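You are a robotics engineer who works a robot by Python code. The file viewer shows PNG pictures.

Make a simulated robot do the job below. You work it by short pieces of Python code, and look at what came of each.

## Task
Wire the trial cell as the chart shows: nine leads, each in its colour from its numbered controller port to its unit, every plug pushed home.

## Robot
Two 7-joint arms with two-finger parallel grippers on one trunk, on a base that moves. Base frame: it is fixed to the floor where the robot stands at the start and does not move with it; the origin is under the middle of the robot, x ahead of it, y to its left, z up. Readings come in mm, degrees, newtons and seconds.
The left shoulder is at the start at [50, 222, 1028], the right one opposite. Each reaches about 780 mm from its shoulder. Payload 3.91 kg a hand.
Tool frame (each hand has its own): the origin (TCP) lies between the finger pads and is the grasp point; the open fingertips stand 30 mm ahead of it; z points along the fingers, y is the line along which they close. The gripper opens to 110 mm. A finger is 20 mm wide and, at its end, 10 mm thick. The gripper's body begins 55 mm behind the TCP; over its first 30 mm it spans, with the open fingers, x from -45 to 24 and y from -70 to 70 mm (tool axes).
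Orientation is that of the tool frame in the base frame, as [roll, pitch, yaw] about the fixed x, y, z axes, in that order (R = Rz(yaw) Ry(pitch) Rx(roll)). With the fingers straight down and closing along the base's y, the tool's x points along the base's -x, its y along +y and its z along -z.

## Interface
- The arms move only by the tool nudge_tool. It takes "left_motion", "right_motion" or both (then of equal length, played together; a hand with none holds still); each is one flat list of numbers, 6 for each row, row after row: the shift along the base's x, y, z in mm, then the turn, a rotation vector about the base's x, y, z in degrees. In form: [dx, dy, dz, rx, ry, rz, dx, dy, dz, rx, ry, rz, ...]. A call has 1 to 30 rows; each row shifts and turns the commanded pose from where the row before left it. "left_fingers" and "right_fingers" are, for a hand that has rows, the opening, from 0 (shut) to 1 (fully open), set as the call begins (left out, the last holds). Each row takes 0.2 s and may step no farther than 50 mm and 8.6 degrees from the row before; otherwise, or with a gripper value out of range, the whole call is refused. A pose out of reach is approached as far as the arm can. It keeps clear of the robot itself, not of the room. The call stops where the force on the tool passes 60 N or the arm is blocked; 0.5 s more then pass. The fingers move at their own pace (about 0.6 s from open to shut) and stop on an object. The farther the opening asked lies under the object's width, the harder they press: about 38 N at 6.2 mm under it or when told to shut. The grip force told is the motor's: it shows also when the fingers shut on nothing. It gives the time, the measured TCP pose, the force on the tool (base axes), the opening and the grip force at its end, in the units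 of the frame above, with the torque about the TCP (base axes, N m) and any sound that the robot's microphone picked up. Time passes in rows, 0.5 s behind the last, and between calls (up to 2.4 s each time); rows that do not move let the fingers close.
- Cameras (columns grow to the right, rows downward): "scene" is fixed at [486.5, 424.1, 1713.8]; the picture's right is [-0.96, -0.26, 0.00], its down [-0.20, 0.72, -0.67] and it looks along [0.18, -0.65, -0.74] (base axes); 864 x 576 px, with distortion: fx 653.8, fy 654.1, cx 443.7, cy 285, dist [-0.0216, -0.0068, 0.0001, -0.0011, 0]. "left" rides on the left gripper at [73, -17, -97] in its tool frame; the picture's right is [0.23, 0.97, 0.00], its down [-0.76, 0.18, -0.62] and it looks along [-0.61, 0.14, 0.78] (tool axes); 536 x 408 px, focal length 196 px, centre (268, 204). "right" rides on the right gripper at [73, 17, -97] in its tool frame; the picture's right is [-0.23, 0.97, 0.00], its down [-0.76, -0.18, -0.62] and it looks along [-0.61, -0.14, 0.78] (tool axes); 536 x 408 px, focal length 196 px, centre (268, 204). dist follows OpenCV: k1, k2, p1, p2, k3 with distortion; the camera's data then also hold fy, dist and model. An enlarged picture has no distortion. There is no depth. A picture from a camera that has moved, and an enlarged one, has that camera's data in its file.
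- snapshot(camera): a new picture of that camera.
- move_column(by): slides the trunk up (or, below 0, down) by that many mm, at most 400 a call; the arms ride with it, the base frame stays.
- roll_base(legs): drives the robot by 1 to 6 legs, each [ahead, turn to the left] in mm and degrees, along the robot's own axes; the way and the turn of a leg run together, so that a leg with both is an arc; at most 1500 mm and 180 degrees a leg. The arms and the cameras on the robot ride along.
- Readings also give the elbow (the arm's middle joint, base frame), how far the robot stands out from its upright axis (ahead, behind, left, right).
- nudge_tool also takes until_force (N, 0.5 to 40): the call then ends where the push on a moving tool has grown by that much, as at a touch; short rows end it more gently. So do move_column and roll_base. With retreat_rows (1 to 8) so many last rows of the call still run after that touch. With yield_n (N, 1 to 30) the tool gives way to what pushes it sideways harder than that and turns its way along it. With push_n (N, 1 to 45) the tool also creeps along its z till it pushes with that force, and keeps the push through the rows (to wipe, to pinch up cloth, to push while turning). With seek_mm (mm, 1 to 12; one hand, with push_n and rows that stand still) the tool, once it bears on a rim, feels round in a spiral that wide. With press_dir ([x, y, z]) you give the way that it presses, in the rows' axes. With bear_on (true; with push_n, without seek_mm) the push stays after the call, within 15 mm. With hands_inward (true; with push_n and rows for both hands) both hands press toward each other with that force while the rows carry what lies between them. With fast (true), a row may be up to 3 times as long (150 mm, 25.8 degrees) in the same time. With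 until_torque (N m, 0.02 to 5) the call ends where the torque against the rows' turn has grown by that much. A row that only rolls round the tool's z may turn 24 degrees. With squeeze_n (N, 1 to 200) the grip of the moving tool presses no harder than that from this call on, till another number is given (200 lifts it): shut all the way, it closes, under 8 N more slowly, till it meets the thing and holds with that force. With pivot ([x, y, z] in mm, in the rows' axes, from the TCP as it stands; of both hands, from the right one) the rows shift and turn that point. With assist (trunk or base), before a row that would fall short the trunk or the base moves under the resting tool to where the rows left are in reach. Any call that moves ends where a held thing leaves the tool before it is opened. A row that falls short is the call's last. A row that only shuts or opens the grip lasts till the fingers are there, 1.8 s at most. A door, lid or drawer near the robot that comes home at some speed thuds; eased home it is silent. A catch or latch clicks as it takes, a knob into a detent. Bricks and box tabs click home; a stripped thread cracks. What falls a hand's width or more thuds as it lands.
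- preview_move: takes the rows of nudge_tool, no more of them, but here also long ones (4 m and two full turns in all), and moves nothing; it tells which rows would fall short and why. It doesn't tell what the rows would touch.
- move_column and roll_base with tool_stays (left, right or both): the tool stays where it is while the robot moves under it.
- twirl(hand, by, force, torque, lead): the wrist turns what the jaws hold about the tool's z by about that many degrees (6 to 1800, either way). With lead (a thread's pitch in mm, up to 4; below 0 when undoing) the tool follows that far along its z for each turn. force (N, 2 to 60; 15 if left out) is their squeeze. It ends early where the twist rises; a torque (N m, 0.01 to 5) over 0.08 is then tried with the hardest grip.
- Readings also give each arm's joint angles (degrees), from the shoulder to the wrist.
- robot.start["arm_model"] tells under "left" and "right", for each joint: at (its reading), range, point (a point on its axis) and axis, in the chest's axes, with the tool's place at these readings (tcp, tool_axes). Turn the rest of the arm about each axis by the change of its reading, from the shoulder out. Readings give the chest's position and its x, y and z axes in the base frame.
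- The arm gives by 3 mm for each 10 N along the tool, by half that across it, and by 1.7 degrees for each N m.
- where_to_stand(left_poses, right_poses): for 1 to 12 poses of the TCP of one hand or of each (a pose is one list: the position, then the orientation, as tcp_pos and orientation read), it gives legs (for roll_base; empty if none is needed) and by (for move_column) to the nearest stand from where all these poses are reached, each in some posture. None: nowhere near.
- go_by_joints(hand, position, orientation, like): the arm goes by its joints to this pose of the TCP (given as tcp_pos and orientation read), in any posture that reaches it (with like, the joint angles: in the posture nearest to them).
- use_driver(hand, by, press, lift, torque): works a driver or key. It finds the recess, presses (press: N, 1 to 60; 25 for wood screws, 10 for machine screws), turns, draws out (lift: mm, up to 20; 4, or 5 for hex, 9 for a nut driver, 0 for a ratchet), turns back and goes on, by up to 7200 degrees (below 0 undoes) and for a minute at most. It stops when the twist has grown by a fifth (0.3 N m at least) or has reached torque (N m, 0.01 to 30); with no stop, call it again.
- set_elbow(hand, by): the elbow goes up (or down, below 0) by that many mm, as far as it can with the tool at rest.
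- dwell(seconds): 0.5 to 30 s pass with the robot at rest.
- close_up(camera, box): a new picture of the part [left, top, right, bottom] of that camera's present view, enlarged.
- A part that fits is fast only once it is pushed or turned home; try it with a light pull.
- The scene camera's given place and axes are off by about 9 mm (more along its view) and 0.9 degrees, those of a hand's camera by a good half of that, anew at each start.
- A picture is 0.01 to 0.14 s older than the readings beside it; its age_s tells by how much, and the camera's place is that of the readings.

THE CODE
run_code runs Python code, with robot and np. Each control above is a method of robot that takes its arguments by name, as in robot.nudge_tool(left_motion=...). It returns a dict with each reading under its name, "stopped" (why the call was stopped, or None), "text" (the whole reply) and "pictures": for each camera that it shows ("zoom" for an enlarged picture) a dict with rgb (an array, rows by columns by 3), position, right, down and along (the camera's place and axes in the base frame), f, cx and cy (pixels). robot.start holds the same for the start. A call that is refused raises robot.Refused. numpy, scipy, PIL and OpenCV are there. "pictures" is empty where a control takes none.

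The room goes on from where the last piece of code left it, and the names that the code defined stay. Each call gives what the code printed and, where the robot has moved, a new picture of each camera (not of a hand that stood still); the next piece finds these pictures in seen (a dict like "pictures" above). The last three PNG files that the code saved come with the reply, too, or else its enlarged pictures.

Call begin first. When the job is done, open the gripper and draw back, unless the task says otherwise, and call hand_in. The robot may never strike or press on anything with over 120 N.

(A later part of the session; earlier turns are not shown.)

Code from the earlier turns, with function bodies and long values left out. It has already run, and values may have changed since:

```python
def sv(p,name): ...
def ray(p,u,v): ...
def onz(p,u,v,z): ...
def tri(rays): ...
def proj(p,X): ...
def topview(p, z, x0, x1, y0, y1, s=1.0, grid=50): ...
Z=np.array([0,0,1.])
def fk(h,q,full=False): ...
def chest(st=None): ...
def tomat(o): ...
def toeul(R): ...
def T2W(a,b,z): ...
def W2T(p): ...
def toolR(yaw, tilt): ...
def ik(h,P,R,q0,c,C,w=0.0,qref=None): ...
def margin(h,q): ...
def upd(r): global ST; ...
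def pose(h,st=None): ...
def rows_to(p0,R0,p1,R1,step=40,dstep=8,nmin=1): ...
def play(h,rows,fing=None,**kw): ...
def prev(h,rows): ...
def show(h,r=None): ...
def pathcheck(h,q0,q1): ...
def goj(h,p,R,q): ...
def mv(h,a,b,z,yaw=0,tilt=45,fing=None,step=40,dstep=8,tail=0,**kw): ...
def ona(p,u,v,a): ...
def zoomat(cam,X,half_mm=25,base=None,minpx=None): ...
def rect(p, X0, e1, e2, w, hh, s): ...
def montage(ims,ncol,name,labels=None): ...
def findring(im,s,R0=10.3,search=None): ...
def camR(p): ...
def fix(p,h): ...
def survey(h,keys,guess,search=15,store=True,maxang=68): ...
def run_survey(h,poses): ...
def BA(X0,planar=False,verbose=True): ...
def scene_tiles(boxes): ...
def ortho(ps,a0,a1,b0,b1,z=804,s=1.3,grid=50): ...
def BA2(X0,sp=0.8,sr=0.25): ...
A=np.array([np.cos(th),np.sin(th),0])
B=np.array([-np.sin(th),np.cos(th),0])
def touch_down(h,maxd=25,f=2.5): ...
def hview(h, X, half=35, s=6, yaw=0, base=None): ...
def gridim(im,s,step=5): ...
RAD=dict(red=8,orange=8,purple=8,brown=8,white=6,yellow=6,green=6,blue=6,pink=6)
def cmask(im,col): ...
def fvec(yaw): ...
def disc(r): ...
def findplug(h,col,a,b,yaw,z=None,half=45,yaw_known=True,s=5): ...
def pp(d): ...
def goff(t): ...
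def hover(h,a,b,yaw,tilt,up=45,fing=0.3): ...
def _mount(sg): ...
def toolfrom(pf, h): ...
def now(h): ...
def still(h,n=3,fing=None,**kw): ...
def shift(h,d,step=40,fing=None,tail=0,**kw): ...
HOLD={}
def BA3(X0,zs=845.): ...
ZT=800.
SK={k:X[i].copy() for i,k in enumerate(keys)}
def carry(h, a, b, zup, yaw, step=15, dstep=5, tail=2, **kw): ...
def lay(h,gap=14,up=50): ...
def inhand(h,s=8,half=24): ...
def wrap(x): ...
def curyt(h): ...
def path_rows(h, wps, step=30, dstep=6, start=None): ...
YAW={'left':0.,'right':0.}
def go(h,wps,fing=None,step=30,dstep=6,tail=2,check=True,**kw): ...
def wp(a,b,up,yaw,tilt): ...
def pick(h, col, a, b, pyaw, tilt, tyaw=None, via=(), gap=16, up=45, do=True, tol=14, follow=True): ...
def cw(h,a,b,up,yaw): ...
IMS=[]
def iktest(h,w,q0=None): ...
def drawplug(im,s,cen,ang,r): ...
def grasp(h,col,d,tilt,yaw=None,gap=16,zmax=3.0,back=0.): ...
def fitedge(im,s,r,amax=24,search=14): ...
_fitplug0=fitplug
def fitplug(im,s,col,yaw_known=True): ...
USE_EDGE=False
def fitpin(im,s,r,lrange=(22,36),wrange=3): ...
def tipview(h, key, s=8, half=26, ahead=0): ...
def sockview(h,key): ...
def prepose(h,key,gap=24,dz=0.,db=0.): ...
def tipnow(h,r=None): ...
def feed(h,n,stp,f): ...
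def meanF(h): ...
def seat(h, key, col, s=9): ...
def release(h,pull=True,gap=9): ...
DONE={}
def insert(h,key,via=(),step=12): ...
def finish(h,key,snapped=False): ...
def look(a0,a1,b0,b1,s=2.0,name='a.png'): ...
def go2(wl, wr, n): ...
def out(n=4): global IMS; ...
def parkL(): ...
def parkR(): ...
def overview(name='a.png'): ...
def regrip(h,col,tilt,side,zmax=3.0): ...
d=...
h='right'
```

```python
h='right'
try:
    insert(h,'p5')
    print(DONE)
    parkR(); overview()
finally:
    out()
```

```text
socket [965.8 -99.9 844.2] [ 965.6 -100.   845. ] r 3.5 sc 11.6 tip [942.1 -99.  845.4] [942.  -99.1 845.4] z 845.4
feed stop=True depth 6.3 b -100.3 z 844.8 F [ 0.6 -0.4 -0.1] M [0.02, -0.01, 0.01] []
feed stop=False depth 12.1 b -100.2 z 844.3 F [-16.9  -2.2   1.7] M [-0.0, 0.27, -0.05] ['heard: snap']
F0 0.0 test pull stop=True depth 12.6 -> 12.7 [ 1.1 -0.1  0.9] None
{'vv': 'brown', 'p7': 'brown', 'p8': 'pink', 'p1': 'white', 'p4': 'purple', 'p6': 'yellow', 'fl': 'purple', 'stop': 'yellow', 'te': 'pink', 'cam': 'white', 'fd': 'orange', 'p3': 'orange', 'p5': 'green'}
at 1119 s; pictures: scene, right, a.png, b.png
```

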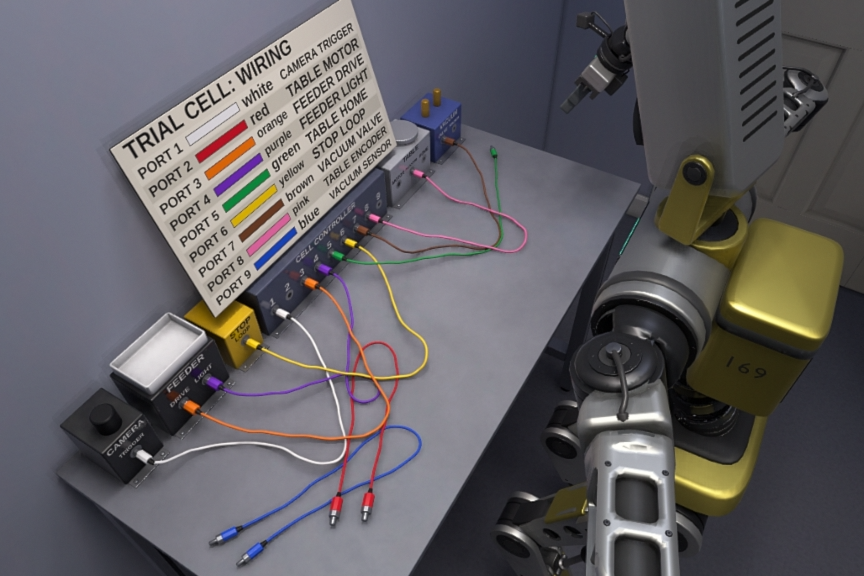

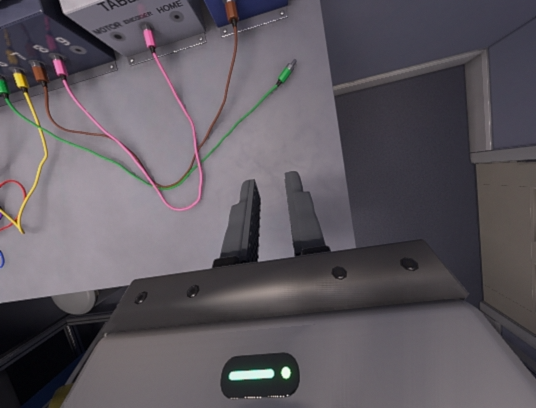

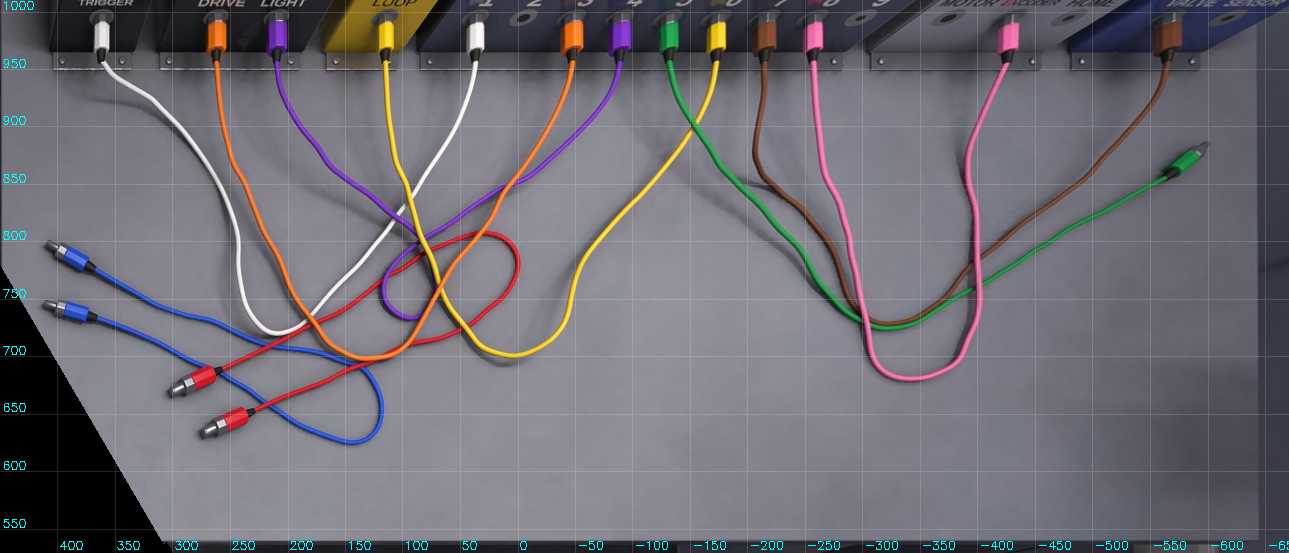

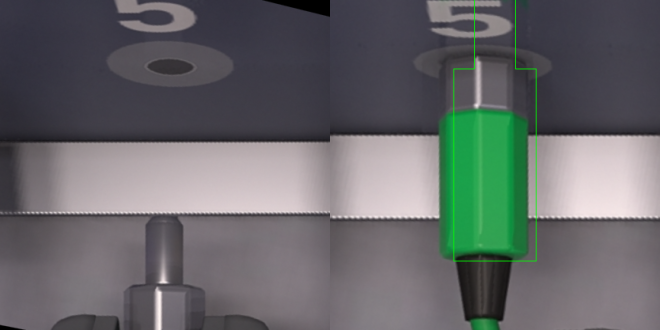

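```python
try:
    d=pick('right','green',866,-580,-50,35,via=[wp(830,-560,120,-40,35)],gap=12,up=45)
    IMS.append(inhand('right'))
finally:
    out()
```

```text
None
Traceback (most recent call last):
  File "code107", line 2, in <module>
    d=pick('right','green',866,-580,-50,35,via=[wp(830,-560,120,-40,35)],gap=12,up=45)
  File "code32", line 40, in pick
    if d is None: raise RuntimeError('not found')
                  ^^^^^^^^^^^^^^^^^^^^^^^^^^^^^^^
RuntimeError: not found
at 1122 s; pictures: scene, right, b.png
```

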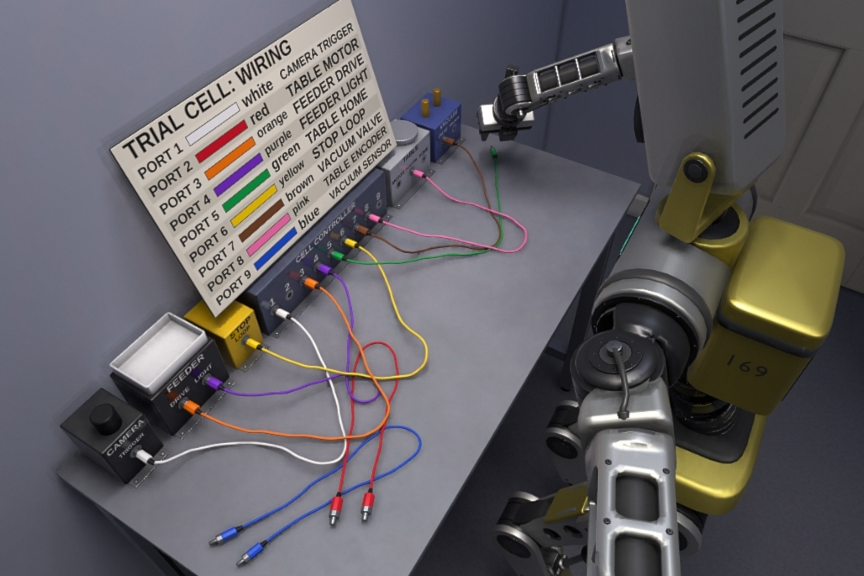

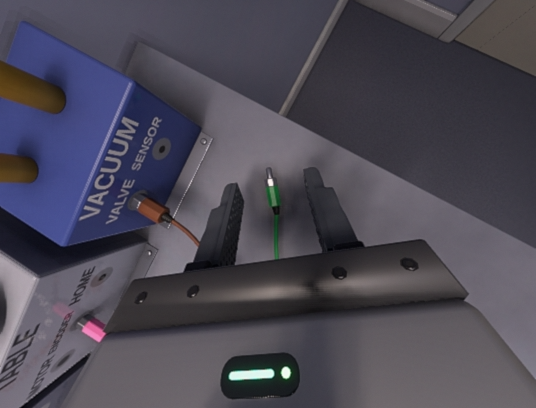

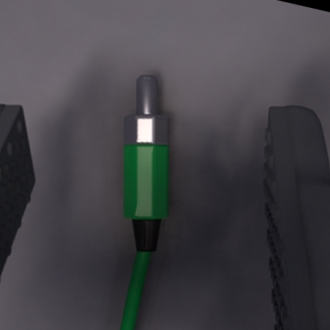

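```python
def findplug(h,col,a,b,yaw,z=None,half=45,yaw_known=True,s=5):
    z=ZT+RAD[col] if z is None else z
    X=T2W(a,b,z);im,zf=hview(h,X,half,s,yaw)
    if im is None: return None,np.zeros((100,100,3),np.uint8)
    res=None
    for g in (1,1.5,2.0):
        im2=np.clip(im.astype(float)*g,0,255).astype(np.uint8)
        res=fitplug(im2,s,col,yaw_known)
        if res is not None: break
    if res is None: return None,im
    cen,ang,wid,ln=res;f=fvec(yaw);rg=np.cross(f,Z)
    P=X+(cen[0]/s-half)*rg+(half-cen[1]/s)*f
    return dict(a=P@A,b=P@B,z=z,yaw=(yaw+np.degrees(ang)+180)%360-180,wid=wid,len=ln,cam=zf),drawplug(im2,s,cen,ang,RAD[col])
d,im=findplug('right','green',866,-580,-50);IMS.append(im);print(pp(d));out()
```

```text
None
at 1122 s; pictures: b.png
```

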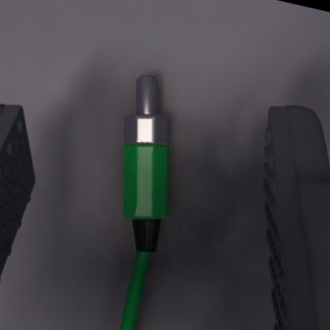

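```python
print(USE_EDGE)
USE_EDGE=True
d,im=findplug('right','green',866,-580,-50);IMS.append(im);print(pp(d));out()
USE_EDGE=False
```

```text
False
{'a': 867.1, 'b': -573.2, 'z': 806.0, 'yaw': -51.5, 'wid': 13.0, 'len': 21.0}
at 1122 s; pictures: b.png
```

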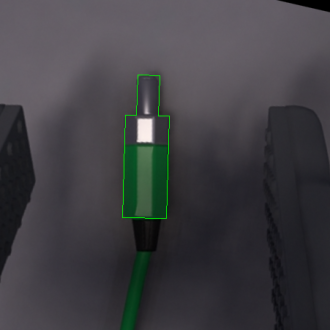

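```python
def fitplug(im,s,col,yaw_known=True):
    if col!='white' and not USE_EDGE:
        r=_fitplug0(im,s,col,yaw_known)
        if r is not None and abs(r[2]-2*RAD[col]-1)<2.2 and abs(r[3]-21)<3.5: return r
        print('(edge fit)')
    return fitedge(im,s,RAD[col])
h='right'
try:
    ok=grasp(h,'green',d,35,gap=12)
    print(ok)
    if ok:
        YAW[h]=d['yaw'];shift(h,[0,0,25],10,tail=1)
        IMS.append(inhand(h))
        go(h,[cw(h,860,-560,80,-35),cw(h,865,-490,100,-10),cw(h,875,-440,90,0)],step=18,dstep=5)
        insert(h,'th')
        print(DONE)
        parkR(); overview()
finally:
    out()
```

```text
touch True corner above table 0.2
right T [ 860.5 -562.3  830.1] yaw -51.1 tilt 35.1 roll 0.1 F [-0.5  0.4  0.6] w 10.9 ff 37.8 q [  89.   60. -120.   84. -129.   58.   98.] elb [ 558. -566. 1131.] 
True
in hand: body ahead 14.3 (plan 12.3) lat 0.1 dz 24.5 edges 6.7 7.7
socket [ 965.9 -432.6  845.4] [ 966.  -432.6  845. ] r 3.5 sc 11.6 tip [ 941.8 -430.1  844.3] [ 940.9 -429.8  844.3] z 844.4
feed stop=True depth 7.0 b -433.5 z 845.5 F [-0.3  0.8 -1.4] M [0.04, 0.06, 0.0] []
feed stop=False depth 12.5 b -433.1 z 845.5 F [-19.3   0.7   4.7] M [0.0, 0.25, 0.03] ['heard: snap']
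F0 0.5 test pull stop=True depth 12.6 -> 12.6 [ 0.8  1.  -1.6] None
{'vv': 'brown', 'p7': 'brown', 'p8': 'pink', 'p1': 'white', 'p4': 'purple', 'p6': 'yellow', 'fl': 'purple', 'stop': 'yellow', 'te': 'pink', 'cam': 'white', 'fd': 'orange', 'p3': 'orange', 'p5': 'green', 'th': 'green'}
at 1153 s; pictures: scene, right, a.png, b.png
```

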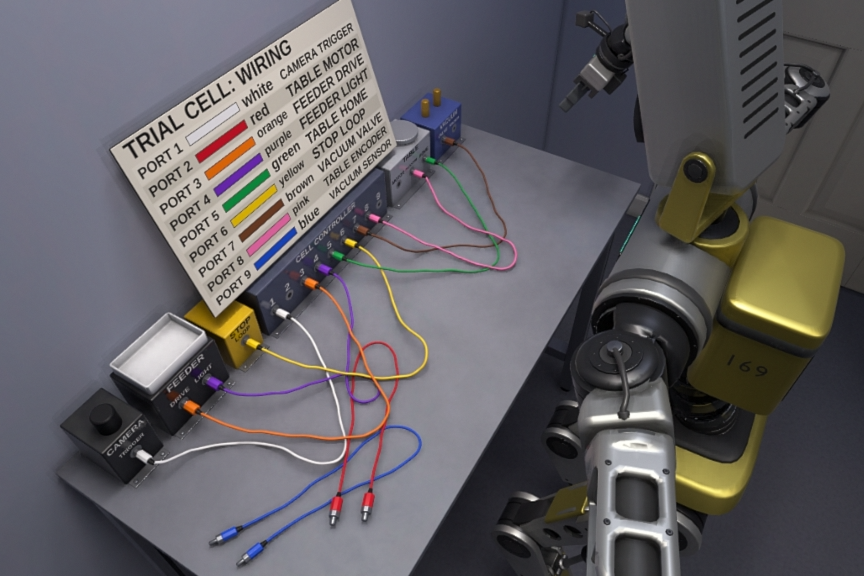

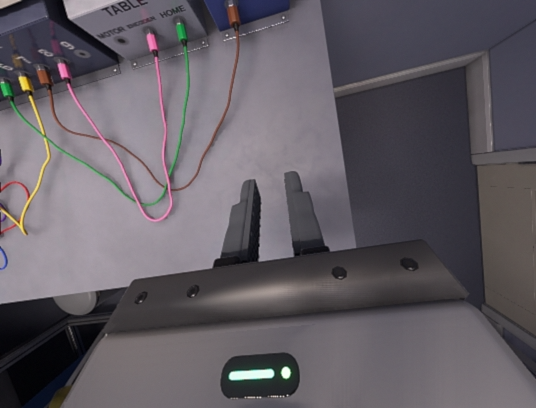

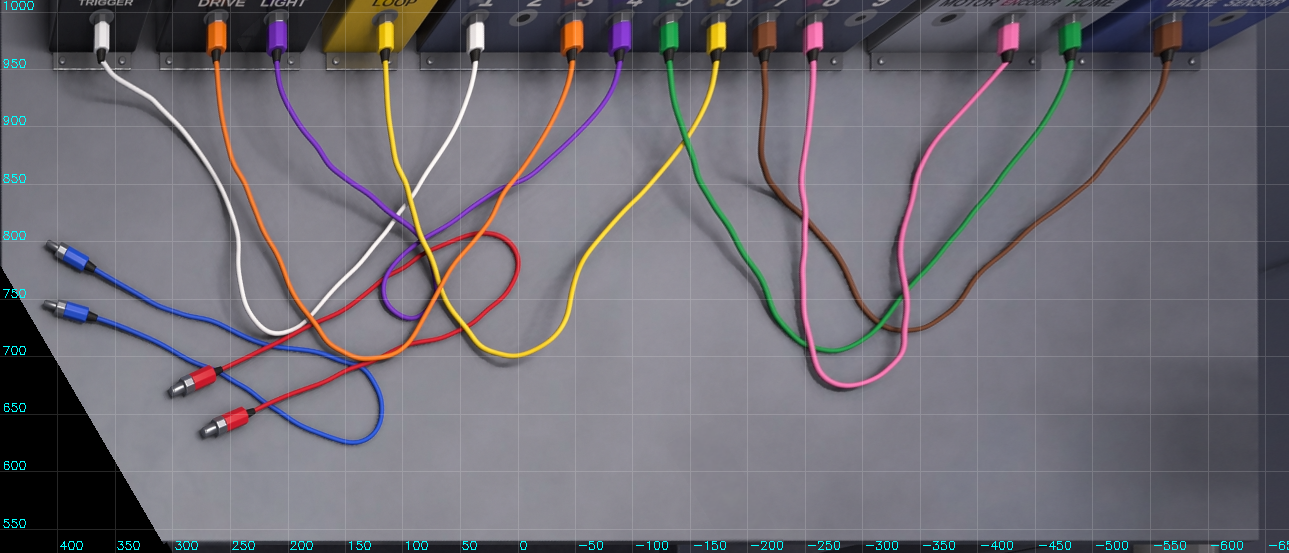

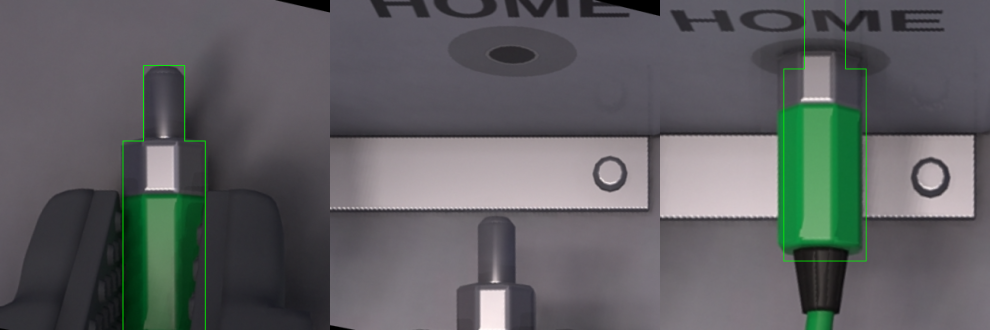

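```python
print([ (t,np.round(goff(t),1)) for t in (0,15,20,30,35)])
print([np.round(j['range']).tolist() for j in robot.start['arm_model']['left']['joints']] if 'joints' in robot.start['arm_model']['left'] else robot.start['arm_model']['left'])
print('right picks')
for (a,b,y) in [(780,-130,0),(760,-130,-20),(760,-130,-40),(720,-130,0),(680,-130,0),(640,-130,20),(620,-130,45),(620,-130,90),(620,-400,0),(620,-450,-45)]:
    iktest('right',wp(a,b,0,y,33))
print('left path')
q=None
for w in [wp(680,400,120,50,22),wp(682,274,40,112,22),wp(682,274,0,112,22),wp(650,350,60,112,22),wp(620,450,150,95,22),wp(640,480,280,60,22),wp(740,300,300,10,22),wp(750,100,280,-10,22),wp(730,-50,200,-30,22),wp(740,-130,80,-20,22),wp(770,-130,0,-10,22)]:
    q=iktest('left',w,q)
look(600,820,180,440,4)
```

```text
[(0, array([ 1.5, 30. ])), (15, array([ 8.3, 31.6])), (20, array([ 8.3, 31.6])), (30, array([10.7, 31. ])), (35, array([12.3, 30.3]))]
{'at': [139.09, -8.4, -100.25, 40.18, -43.68, 115.16, -125.13], 'range': [[-66.0, 170.0], [-23.0, 147.0], [-147.0, 147.0], [2.0, 144.0], [-164.0, 164.0], [-115.0, 115.0], [-172.0, 172.0]], 'point': [[50.0, 157.8, 0.0], [50.0, 222.2, 0.0], [107.8, 209.2, 66.8], [243.6, 159.3, 218.0], [299.4, 104.1, 270.4], [401.4, -40.7, 353.8], [401.4, -40.8, 298.8]], 'axis': [[0.0, -1.0, 0.0], [-0.7558, 0.0, 0.6548], [-0.6478, 0.146, -0.7477], [0.7607, 0.176, -0.6247], [-0.521, 0.7397, -0.426], [0.8175, 0.5759, 0.0001], [-0.0006, 0.0007, 1.0]], 'slides': [False, False, False, False, False, False, False], 'tcp': [401.5, -40.9, 163.8], 'tool_axes': [[-1.0, -0.0006, -0.0006], [-0.0006, 1.0, -0.0007], [0.0006, -0.0007, -1.0]]}
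right picks
[ 768. -130.  831.    0.   33.] e 0.0 [  70.   23. -100.  110. -147.   83.   97.]
[ 749. -126.  831.  -20.   33.] e 0.0 [  69.   15. -100.  107. -143.   96.  116.]
[ 751. -122.  831.  -40.   33.] e 0.0 [  71.    8. -100.   97. -135.  103.  133.]
[ 708. -130.  831.    0.   33.] e 0.0 [  66.   23. -101.  120. -152.   92.  103.]
[ 668. -130.  831.    0.   33.] e 0.0 [  62.   22. -102.  126. -156.   98.  106.]
[ 629. -134.  831.   20.   33.] e 0.0 [  59.   29. -105.  135. -163.   90.   91.]
[ 612. -138.  831.   45.   33.] e 0.0 [  59.   40. -105.  139. -161.   71.   65.]
[ 620. -142.  831.   90.   33.] e 0.0 [  74.   46. -110.  129. -119.   41.   -0.]
[ 608. -400.  831.    0.   33.] e 19.2 [ 100.  100. -146.  143. -163.   49.   71.]
[ 612. -442.  831.  -45.   33.] e 2.1 [  76.   81. -124.  143. -161.   83.  126.]
left path
[674. 393. 952.  50.  22.] e 0.0 [  71.   99.  -77.  120. -112.   77.   74.]
[685. 266. 872. 112.  22.] e 0.0 [  65.   67.  -80.  114. -112.  102.  158.]
[685. 266. 832. 112.  22.] e 0.0 [  61.   65.  -83.  111. -116.   97.  159.]
[653. 342. 892. 112.  22.] e 0.0 [  65.   82.  -79.  116. -111.   98.  146.]
[621. 441. 982.  95.  22.] e 0.0 [  71.  101.  -72.  115. -108.   95.  108.]
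[ 636.  473. 1112.   60.   22.] e 0.0 [  81.  101.  -55.  106. -101.  105.   59.]
[ 731.  298. 1132.   10.   22.] e 0.0 [ 86.  78. -52. 112. -93. 105.  40.]
[ 741.  102. 1112.  -10.   22.] e 0.0 [ 89.  52. -58. 121. -93. 105.  55.]
[ 723.  -46. 1032.  -30.   22.] e 0.0 [  82.   30.  -69.  123. -106.   96.   57.]
[ 732. -127.  912.  -20.   22.] e 0.0 [  72.   14.  -84.  110. -127.   91.   71.]
[ 761. -128.  832.  -10.   22.] e 0.0 [  65.   11.  -89.   98. -137.   84.   76.]
at 1153 s; pictures: a.png
```

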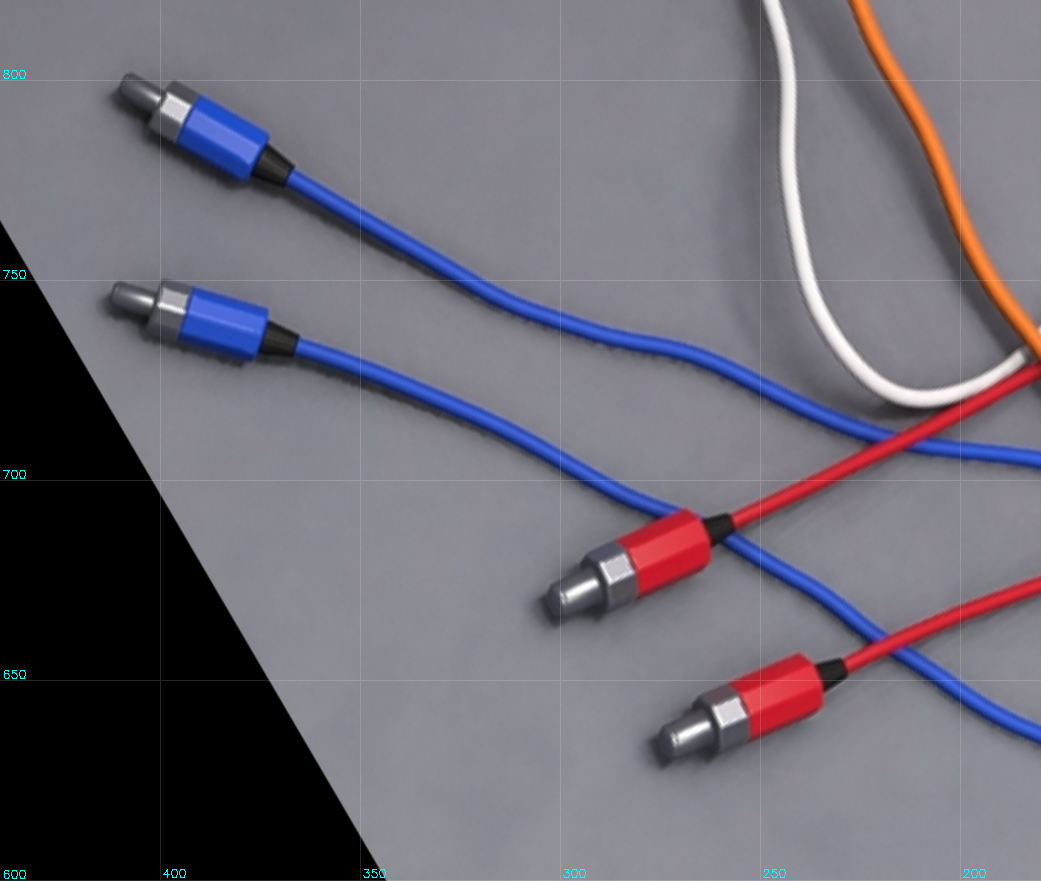

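```python
try:
    d=pick('left','red',682,276,112,22,via=[wp(680,420,140,50,22),wp(680,300,90,105,22)],gap=10,up=40,do=False)
    im,zf=hview('left',T2W(d['a'],d['b'],ZT+2),40,8,d['yaw']);IMS.append(im)
finally:
    out()
```

```text
{'a': 678.5, 'b': 274.3, 'z': 807.5, 'yaw': 114.2, 'wid': 15.6, 'len': 20.2}
at 1157 s; pictures: scene, left, b.png
```

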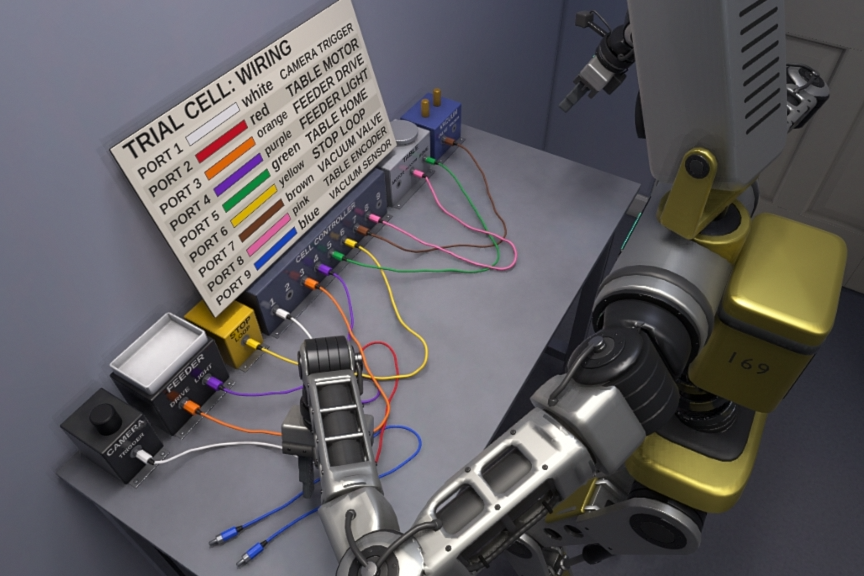

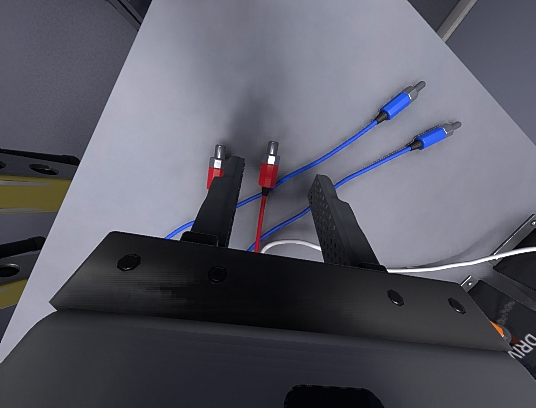

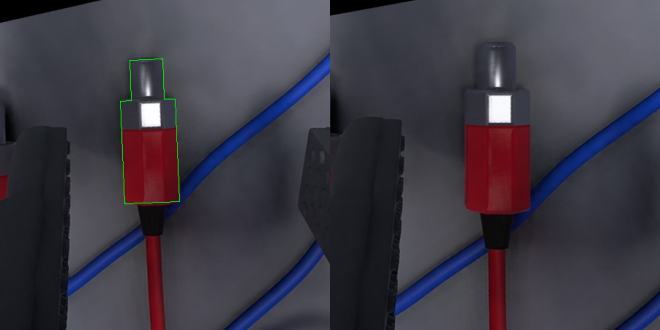

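```python
h='left'
try:
    ok=grasp(h,'red',d,22,gap=10,back=-18.5)
    print(ok)
    if ok:
        YAW[h]=d['yaw'];shift(h,[0,0,20],10,tail=2)
        p,R=pose(h)[:2] if False else now(h)
        im,zf=hview(h,p-HOLD[h]['dz']*Z,40,8,d['yaw']);IMS.append(im)
finally:
    out()
```

```text
touch True corner above table 0.0
left T [674.8 281.9 831.6] yaw 114.3 tilt 22.1 roll 0.0 F [0.8 0.4 0.4] w 13.6 ff 38.3 q [  50.   67.  -70.  111. -119.  100.  157.] elb [ 485.  397. 1065.] 
True
at 1164 s; pictures: scene, left, b.png
```

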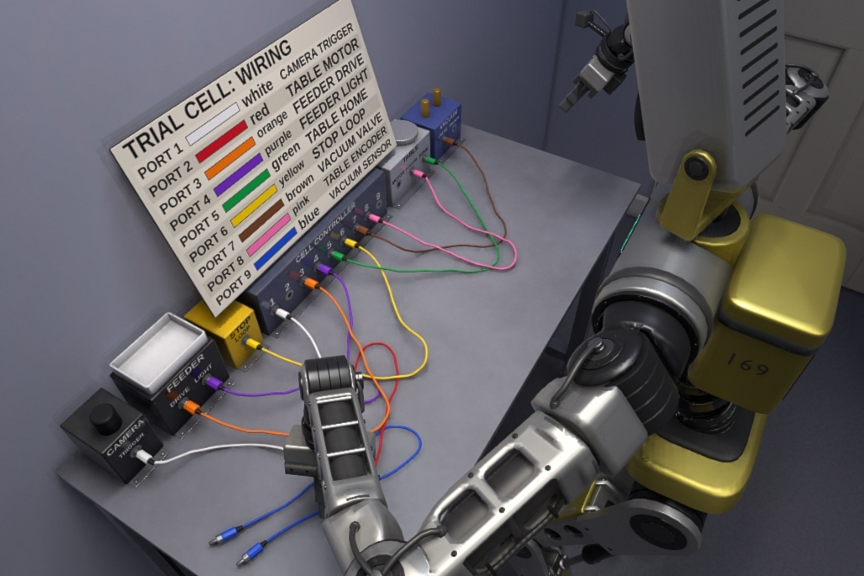

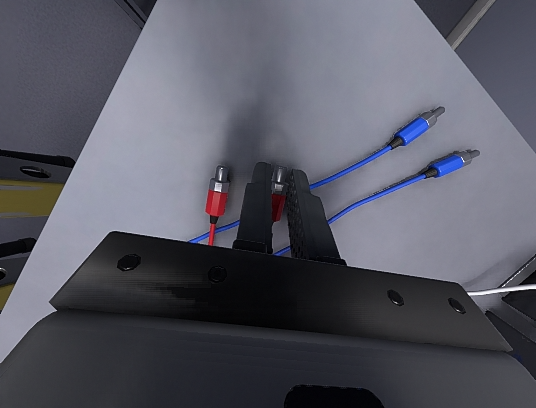

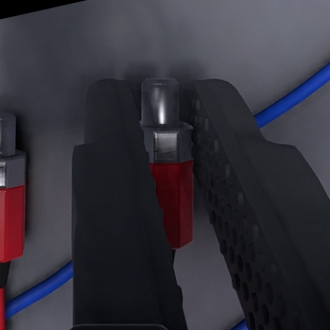

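```python
h='left'
try:
    r=go(h,[cw(h,655,350,45,112),cw(h,625,440,90,100),cw(h,620,500,170,80)],step=14,dstep=4)
    show(h);overview()
finally:
    out()
```

```text
left T [ 620.8  492.7 1001.5] yaw 80.3 tilt 22.0 roll -0.1 F [-0.3  0.   0.2] w 13.6 ff 38.2 q [  58.  108.  -62.  109. -104.   83.   84.] elb [ 321.  412. 1201.]
at 1169 s; pictures: scene, left, a.png
```

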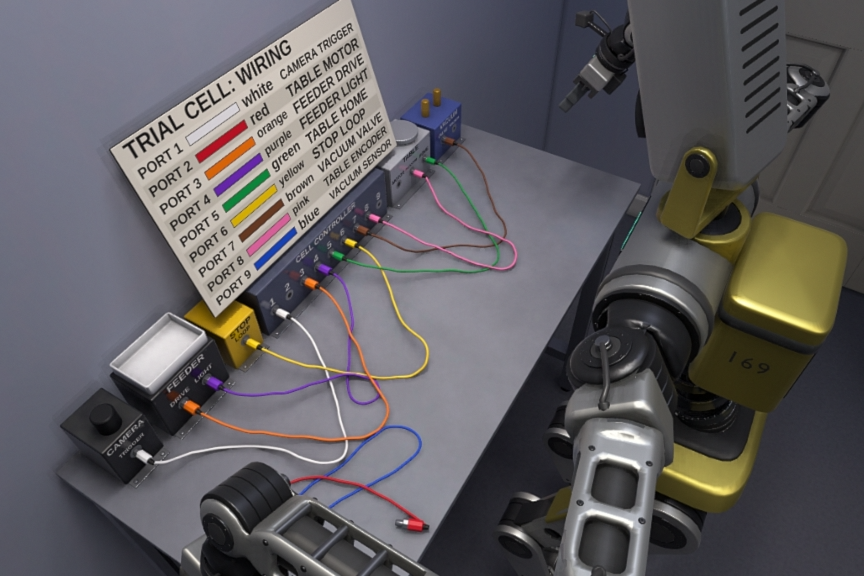

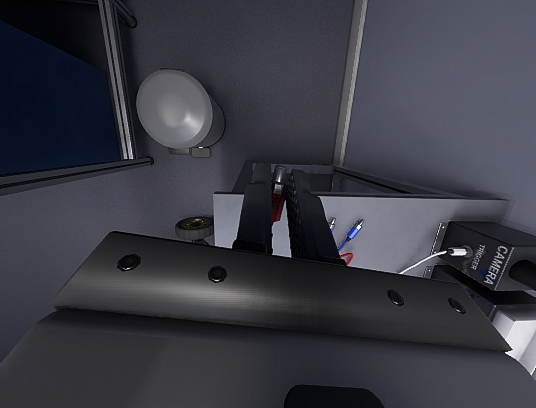

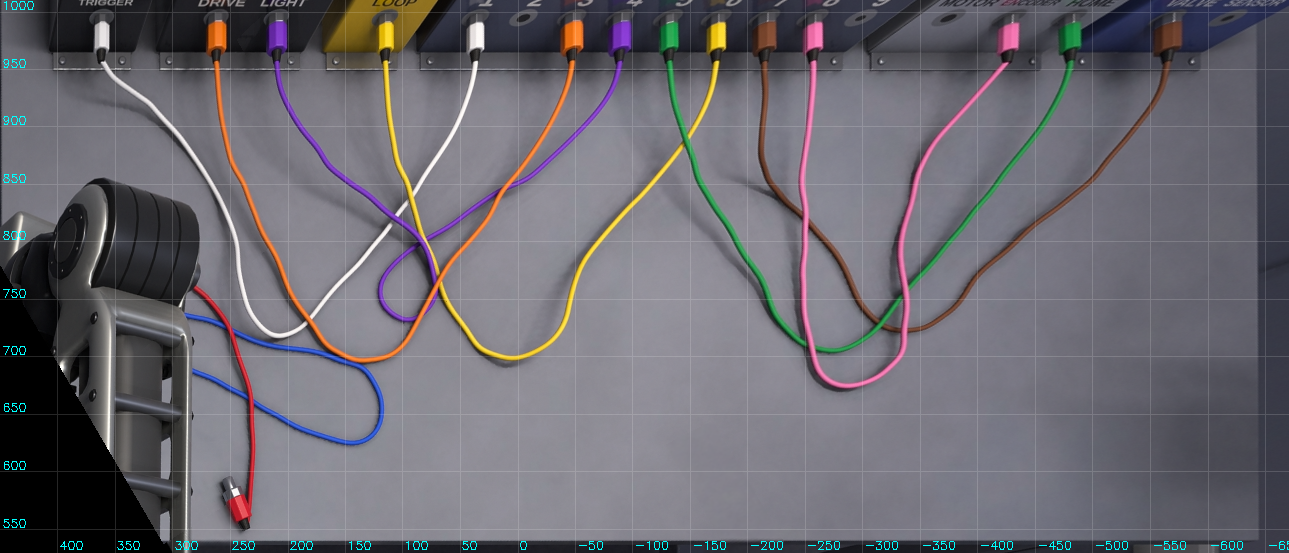

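```python
q=None
PATH=[wp(720,520,260,55,28),wp(810,420,330,25,38),wp(830,240,360,0,45),wp(820,50,360,-25,45),wp(780,-120,320,-50,42),wp(710,-270,270,-75,38),wp(660,-380,260,-85,38)]
for w in PATH:
    q=iktest('left',w,q)
for w in [wp(640,-200,270,-50,22),wp(650,-80,180,0,22),wp(660,20,80,50,22),wp(660,60,0,85,22)]:
    q=iktest('left',w,q)
for w in [wp(660,50,0,85,33),wp(600,60,0,90,33),wp(660,100,0,80,33)]:
    iktest('right',w)
look(520,700,160,340,4)
```

```text
[ 714.  512. 1091.   55.   28.] e 0.0 [  69.   91.  -50.   93. -112.   93.   52.]
[ 798.  414. 1160.   25.   38.] e 0.0 [  79.   78.  -46.   96. -113.   93.   34.]
[ 814.  240. 1188.    0.   45.] e 0.0 [  82.   67.  -45.  112. -108.   92.   36.]
[ 806.   57. 1188.  -25.   45.] e 0.0 [  87.   45.  -49.  116. -106.   91.   38.]
[ 771. -109. 1149.  -50.   42.] e 0.0 [  86.   24.  -57.  112. -106.   85.   32.]
[ 707. -257. 1100.  -75.   38.] e 0.0 [  84.    1.  -66.   99. -105.   79.   19.]
[ 659. -367. 1090.  -85.   38.] e 0.0 [  85.  -18.  -69.   82. -106.   74.   11.]
[ 634. -193. 1102.  -50.   22.] e 0.0 [ 93.   1. -67. 113. -98.  99.  59.]
[ 641.  -80. 1012.    0.   22.] e 0.0 [  84.   14.  -77.  131. -109.  111.  109.]
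[654.  13. 912.  50.  22.] e 0.0 [  72.   26.  -88.  129. -118.  114.  148.]
[659.  51. 832.  85.  22.] e 0.0 [  60.   31.  -89.  117. -123.  111.  169.]
[659.  38. 831.  85.  33.] e 0.0 [  72.   10. -104.  102. -121.   46.   18.]
[600.  48. 831.  90.  33.] e 0.0 [  69.    7. -105.  109. -127.   50.   23.]
[658.  88. 831.  80.  33.] e 0.0 [  71.   -0. -104.   94. -125.   48.   26.]
at 1169 s; pictures: a.png
```

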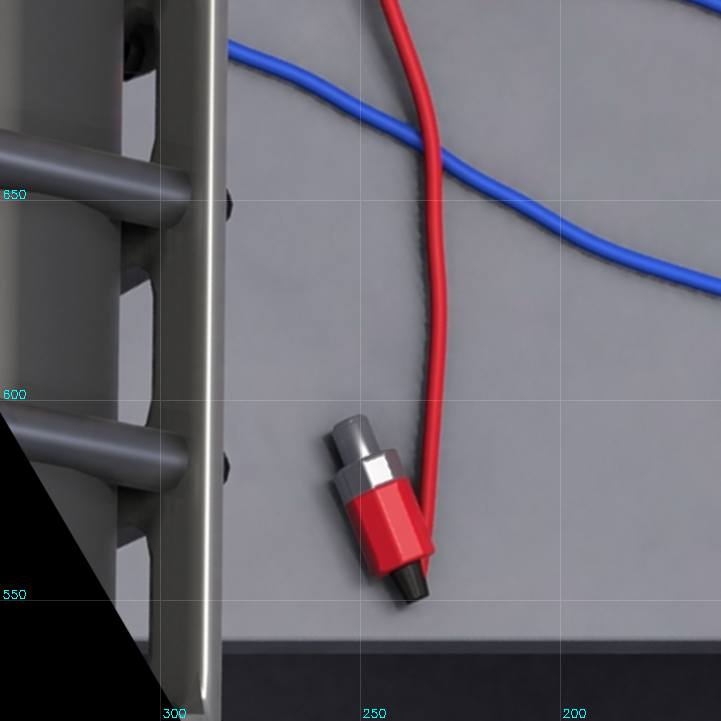

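```python
h='left'
try:
    r=go(h,PATH[:2],step=14,dstep=4)
    show(h);overview()
finally:
    out()
```

```text
left T [ 797.5  414.4 1158.4] yaw 25.0 tilt 37.8 roll 0.0 F [ 0.7  0.1 -0.8] w 13.6 ff 38.3 q [  72.   76.  -37.   96. -115.   96.   33.] elb [ 460.  411. 1140.]
at 1174 s; pictures: scene, left, a.png
```

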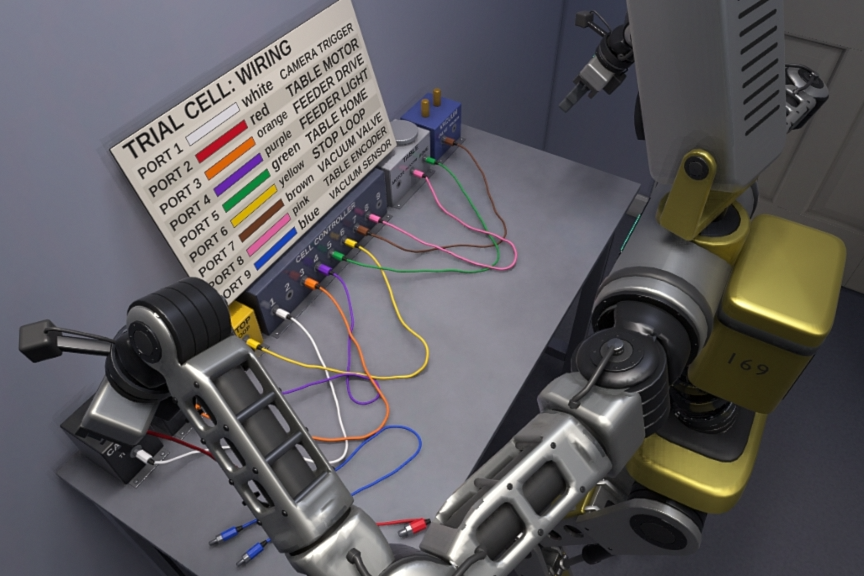

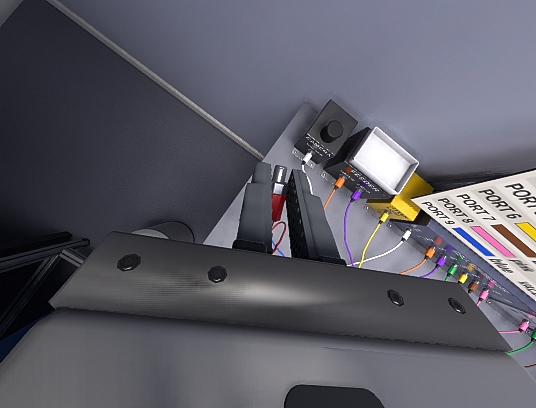

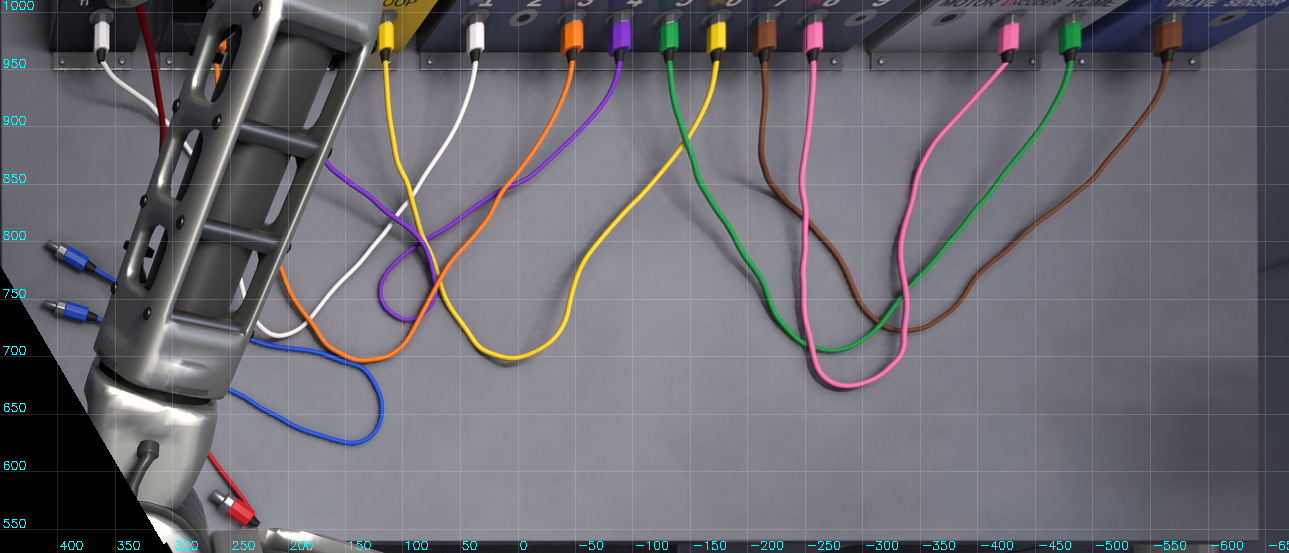

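```python
h='left'
try:
    r=go(h,[wp(835,240,380,0,45),wp(830,60,400,-25,45)],step=16,dstep=4)
    show(h);overview()
finally:
    out()
```

```text
left T [ 814.4   65.9 1228.2] yaw -25.3 tilt 45.2 roll 0.1 F [-0.7  0.2  0.7] w 13.6 ff 38.2 q [  87.   40.  -41.  108. -106.  100.   32.] elb [ 618.  306. 1154.]
at 1180 s; pictures: scene, left, a.png
```

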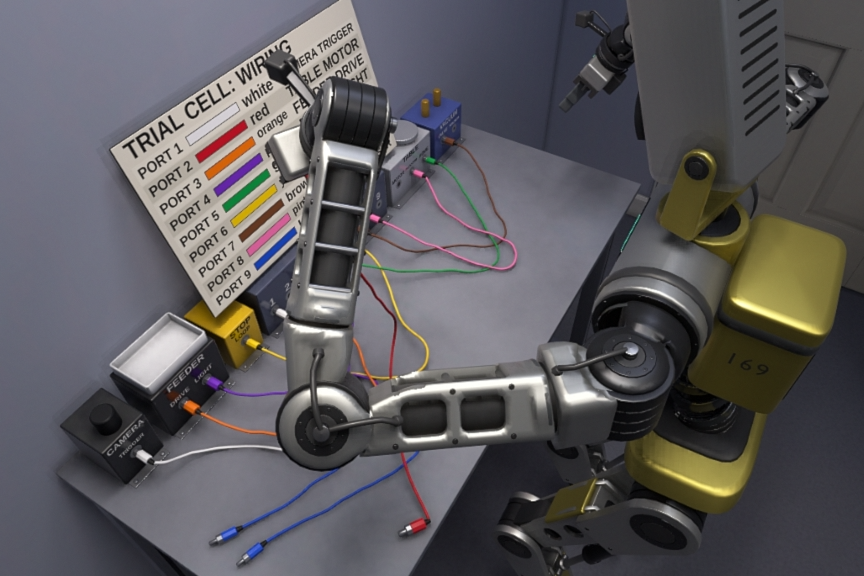

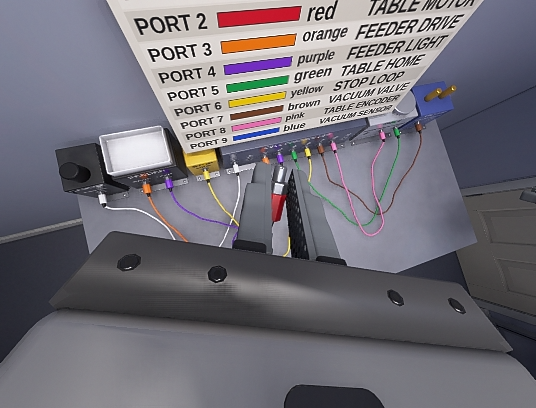

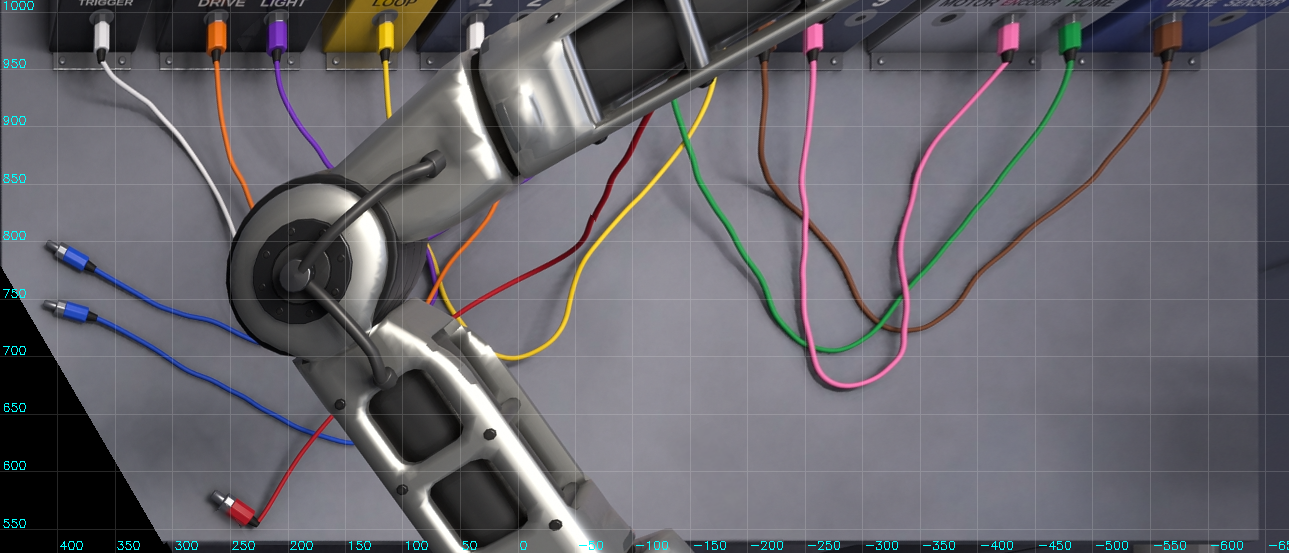

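```python
h='left'
try:
    r=go(h,[wp(815,-90,370,-45,43),wp(770,-220,320,-65,40)],step=14,dstep=4)
    show(h);overview()
finally:
    out()
```

```text
left T [ 762.4 -206.7 1151.2] yaw -64.8 tilt 39.7 roll -0.1 F [ 0.2 -0.6 -0.6] w 13.6 ff 38.3 q [  85.    6.  -56.   96. -106.   86.   19.] elb [ 679.  144. 1136.]
at 1185 s; pictures: scene, left, a.png
```

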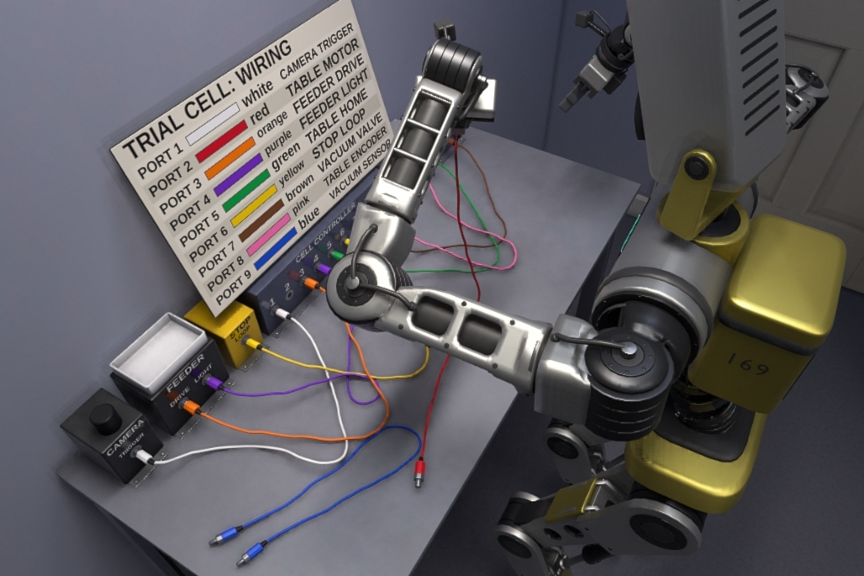

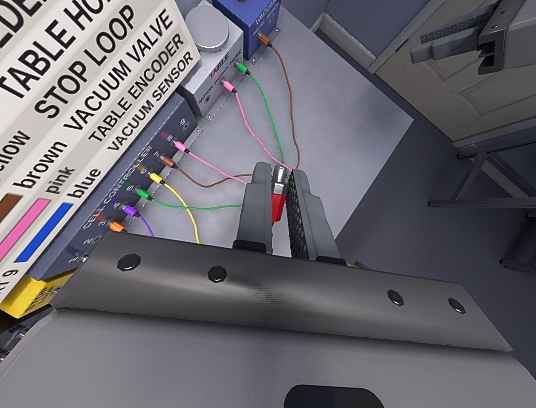

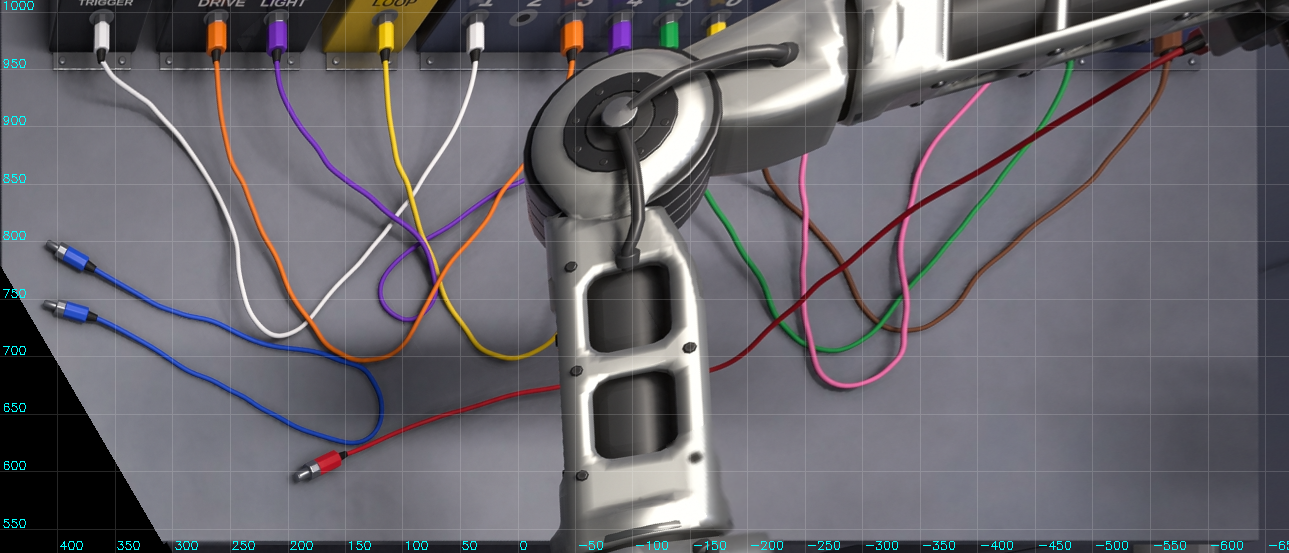

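```python
h='left'
P2=[wp(680,-260,310,-80,38),wp(610,-310,290,-88,36)]
P3=[wp(610,-260,270,-75,33),wp(680,-200,240,-45,28),wp(750,-165,170,-15,24),wp(790,-140,90,5,22),wp(802,-128,25,10,22)]
q=None
for w in P2+P3: q=iktest(h,w,q)
try:
    r=go(h,P2,step=14,dstep=4)
    show(h);overview()
finally:
    out()
```

```text
[ 678. -247. 1140.  -80.   38.] e 0.0 [  85.   -1.  -57.  101. -101.   87.   17.]
[ 610. -297. 1120.  -88.   36.] e 0.0 [  85.  -11.  -62.  101. -102.   85.   19.]
[ 607. -249. 1101.  -75.   33.] e 0.0 [  84.   -4.  -64.  113. -106.   91.   36.]
[ 673. -193. 1071.  -45.   28.] e 0.0 [  84.    3.  -67.  114. -112.   99.   57.]
[ 741. -163. 1001.  -15.   24.] e 0.0 [  78.    5.  -74.  104. -123.  102.   75.]
[ 781. -141.  922.    5.   22.] e 0.0 [  71.    5.  -79.   94. -131.   99.   86.]
[ 793. -130.  857.   10.   22.] e 0.0 [  65.    6.  -84.   88. -137.   92.   89.]
left T [ 608.9 -296.6 1118.8] yaw -88.0 tilt 36.1 roll 0.2 F [-0.  -0.7  0.2] w 13.6 ff 38.4 q [  85.  -11.  -62.  101. -102.   85.   19.] elb [ 673.   59. 1134.]
at 1189 s; pictures: scene, left, a.png
```

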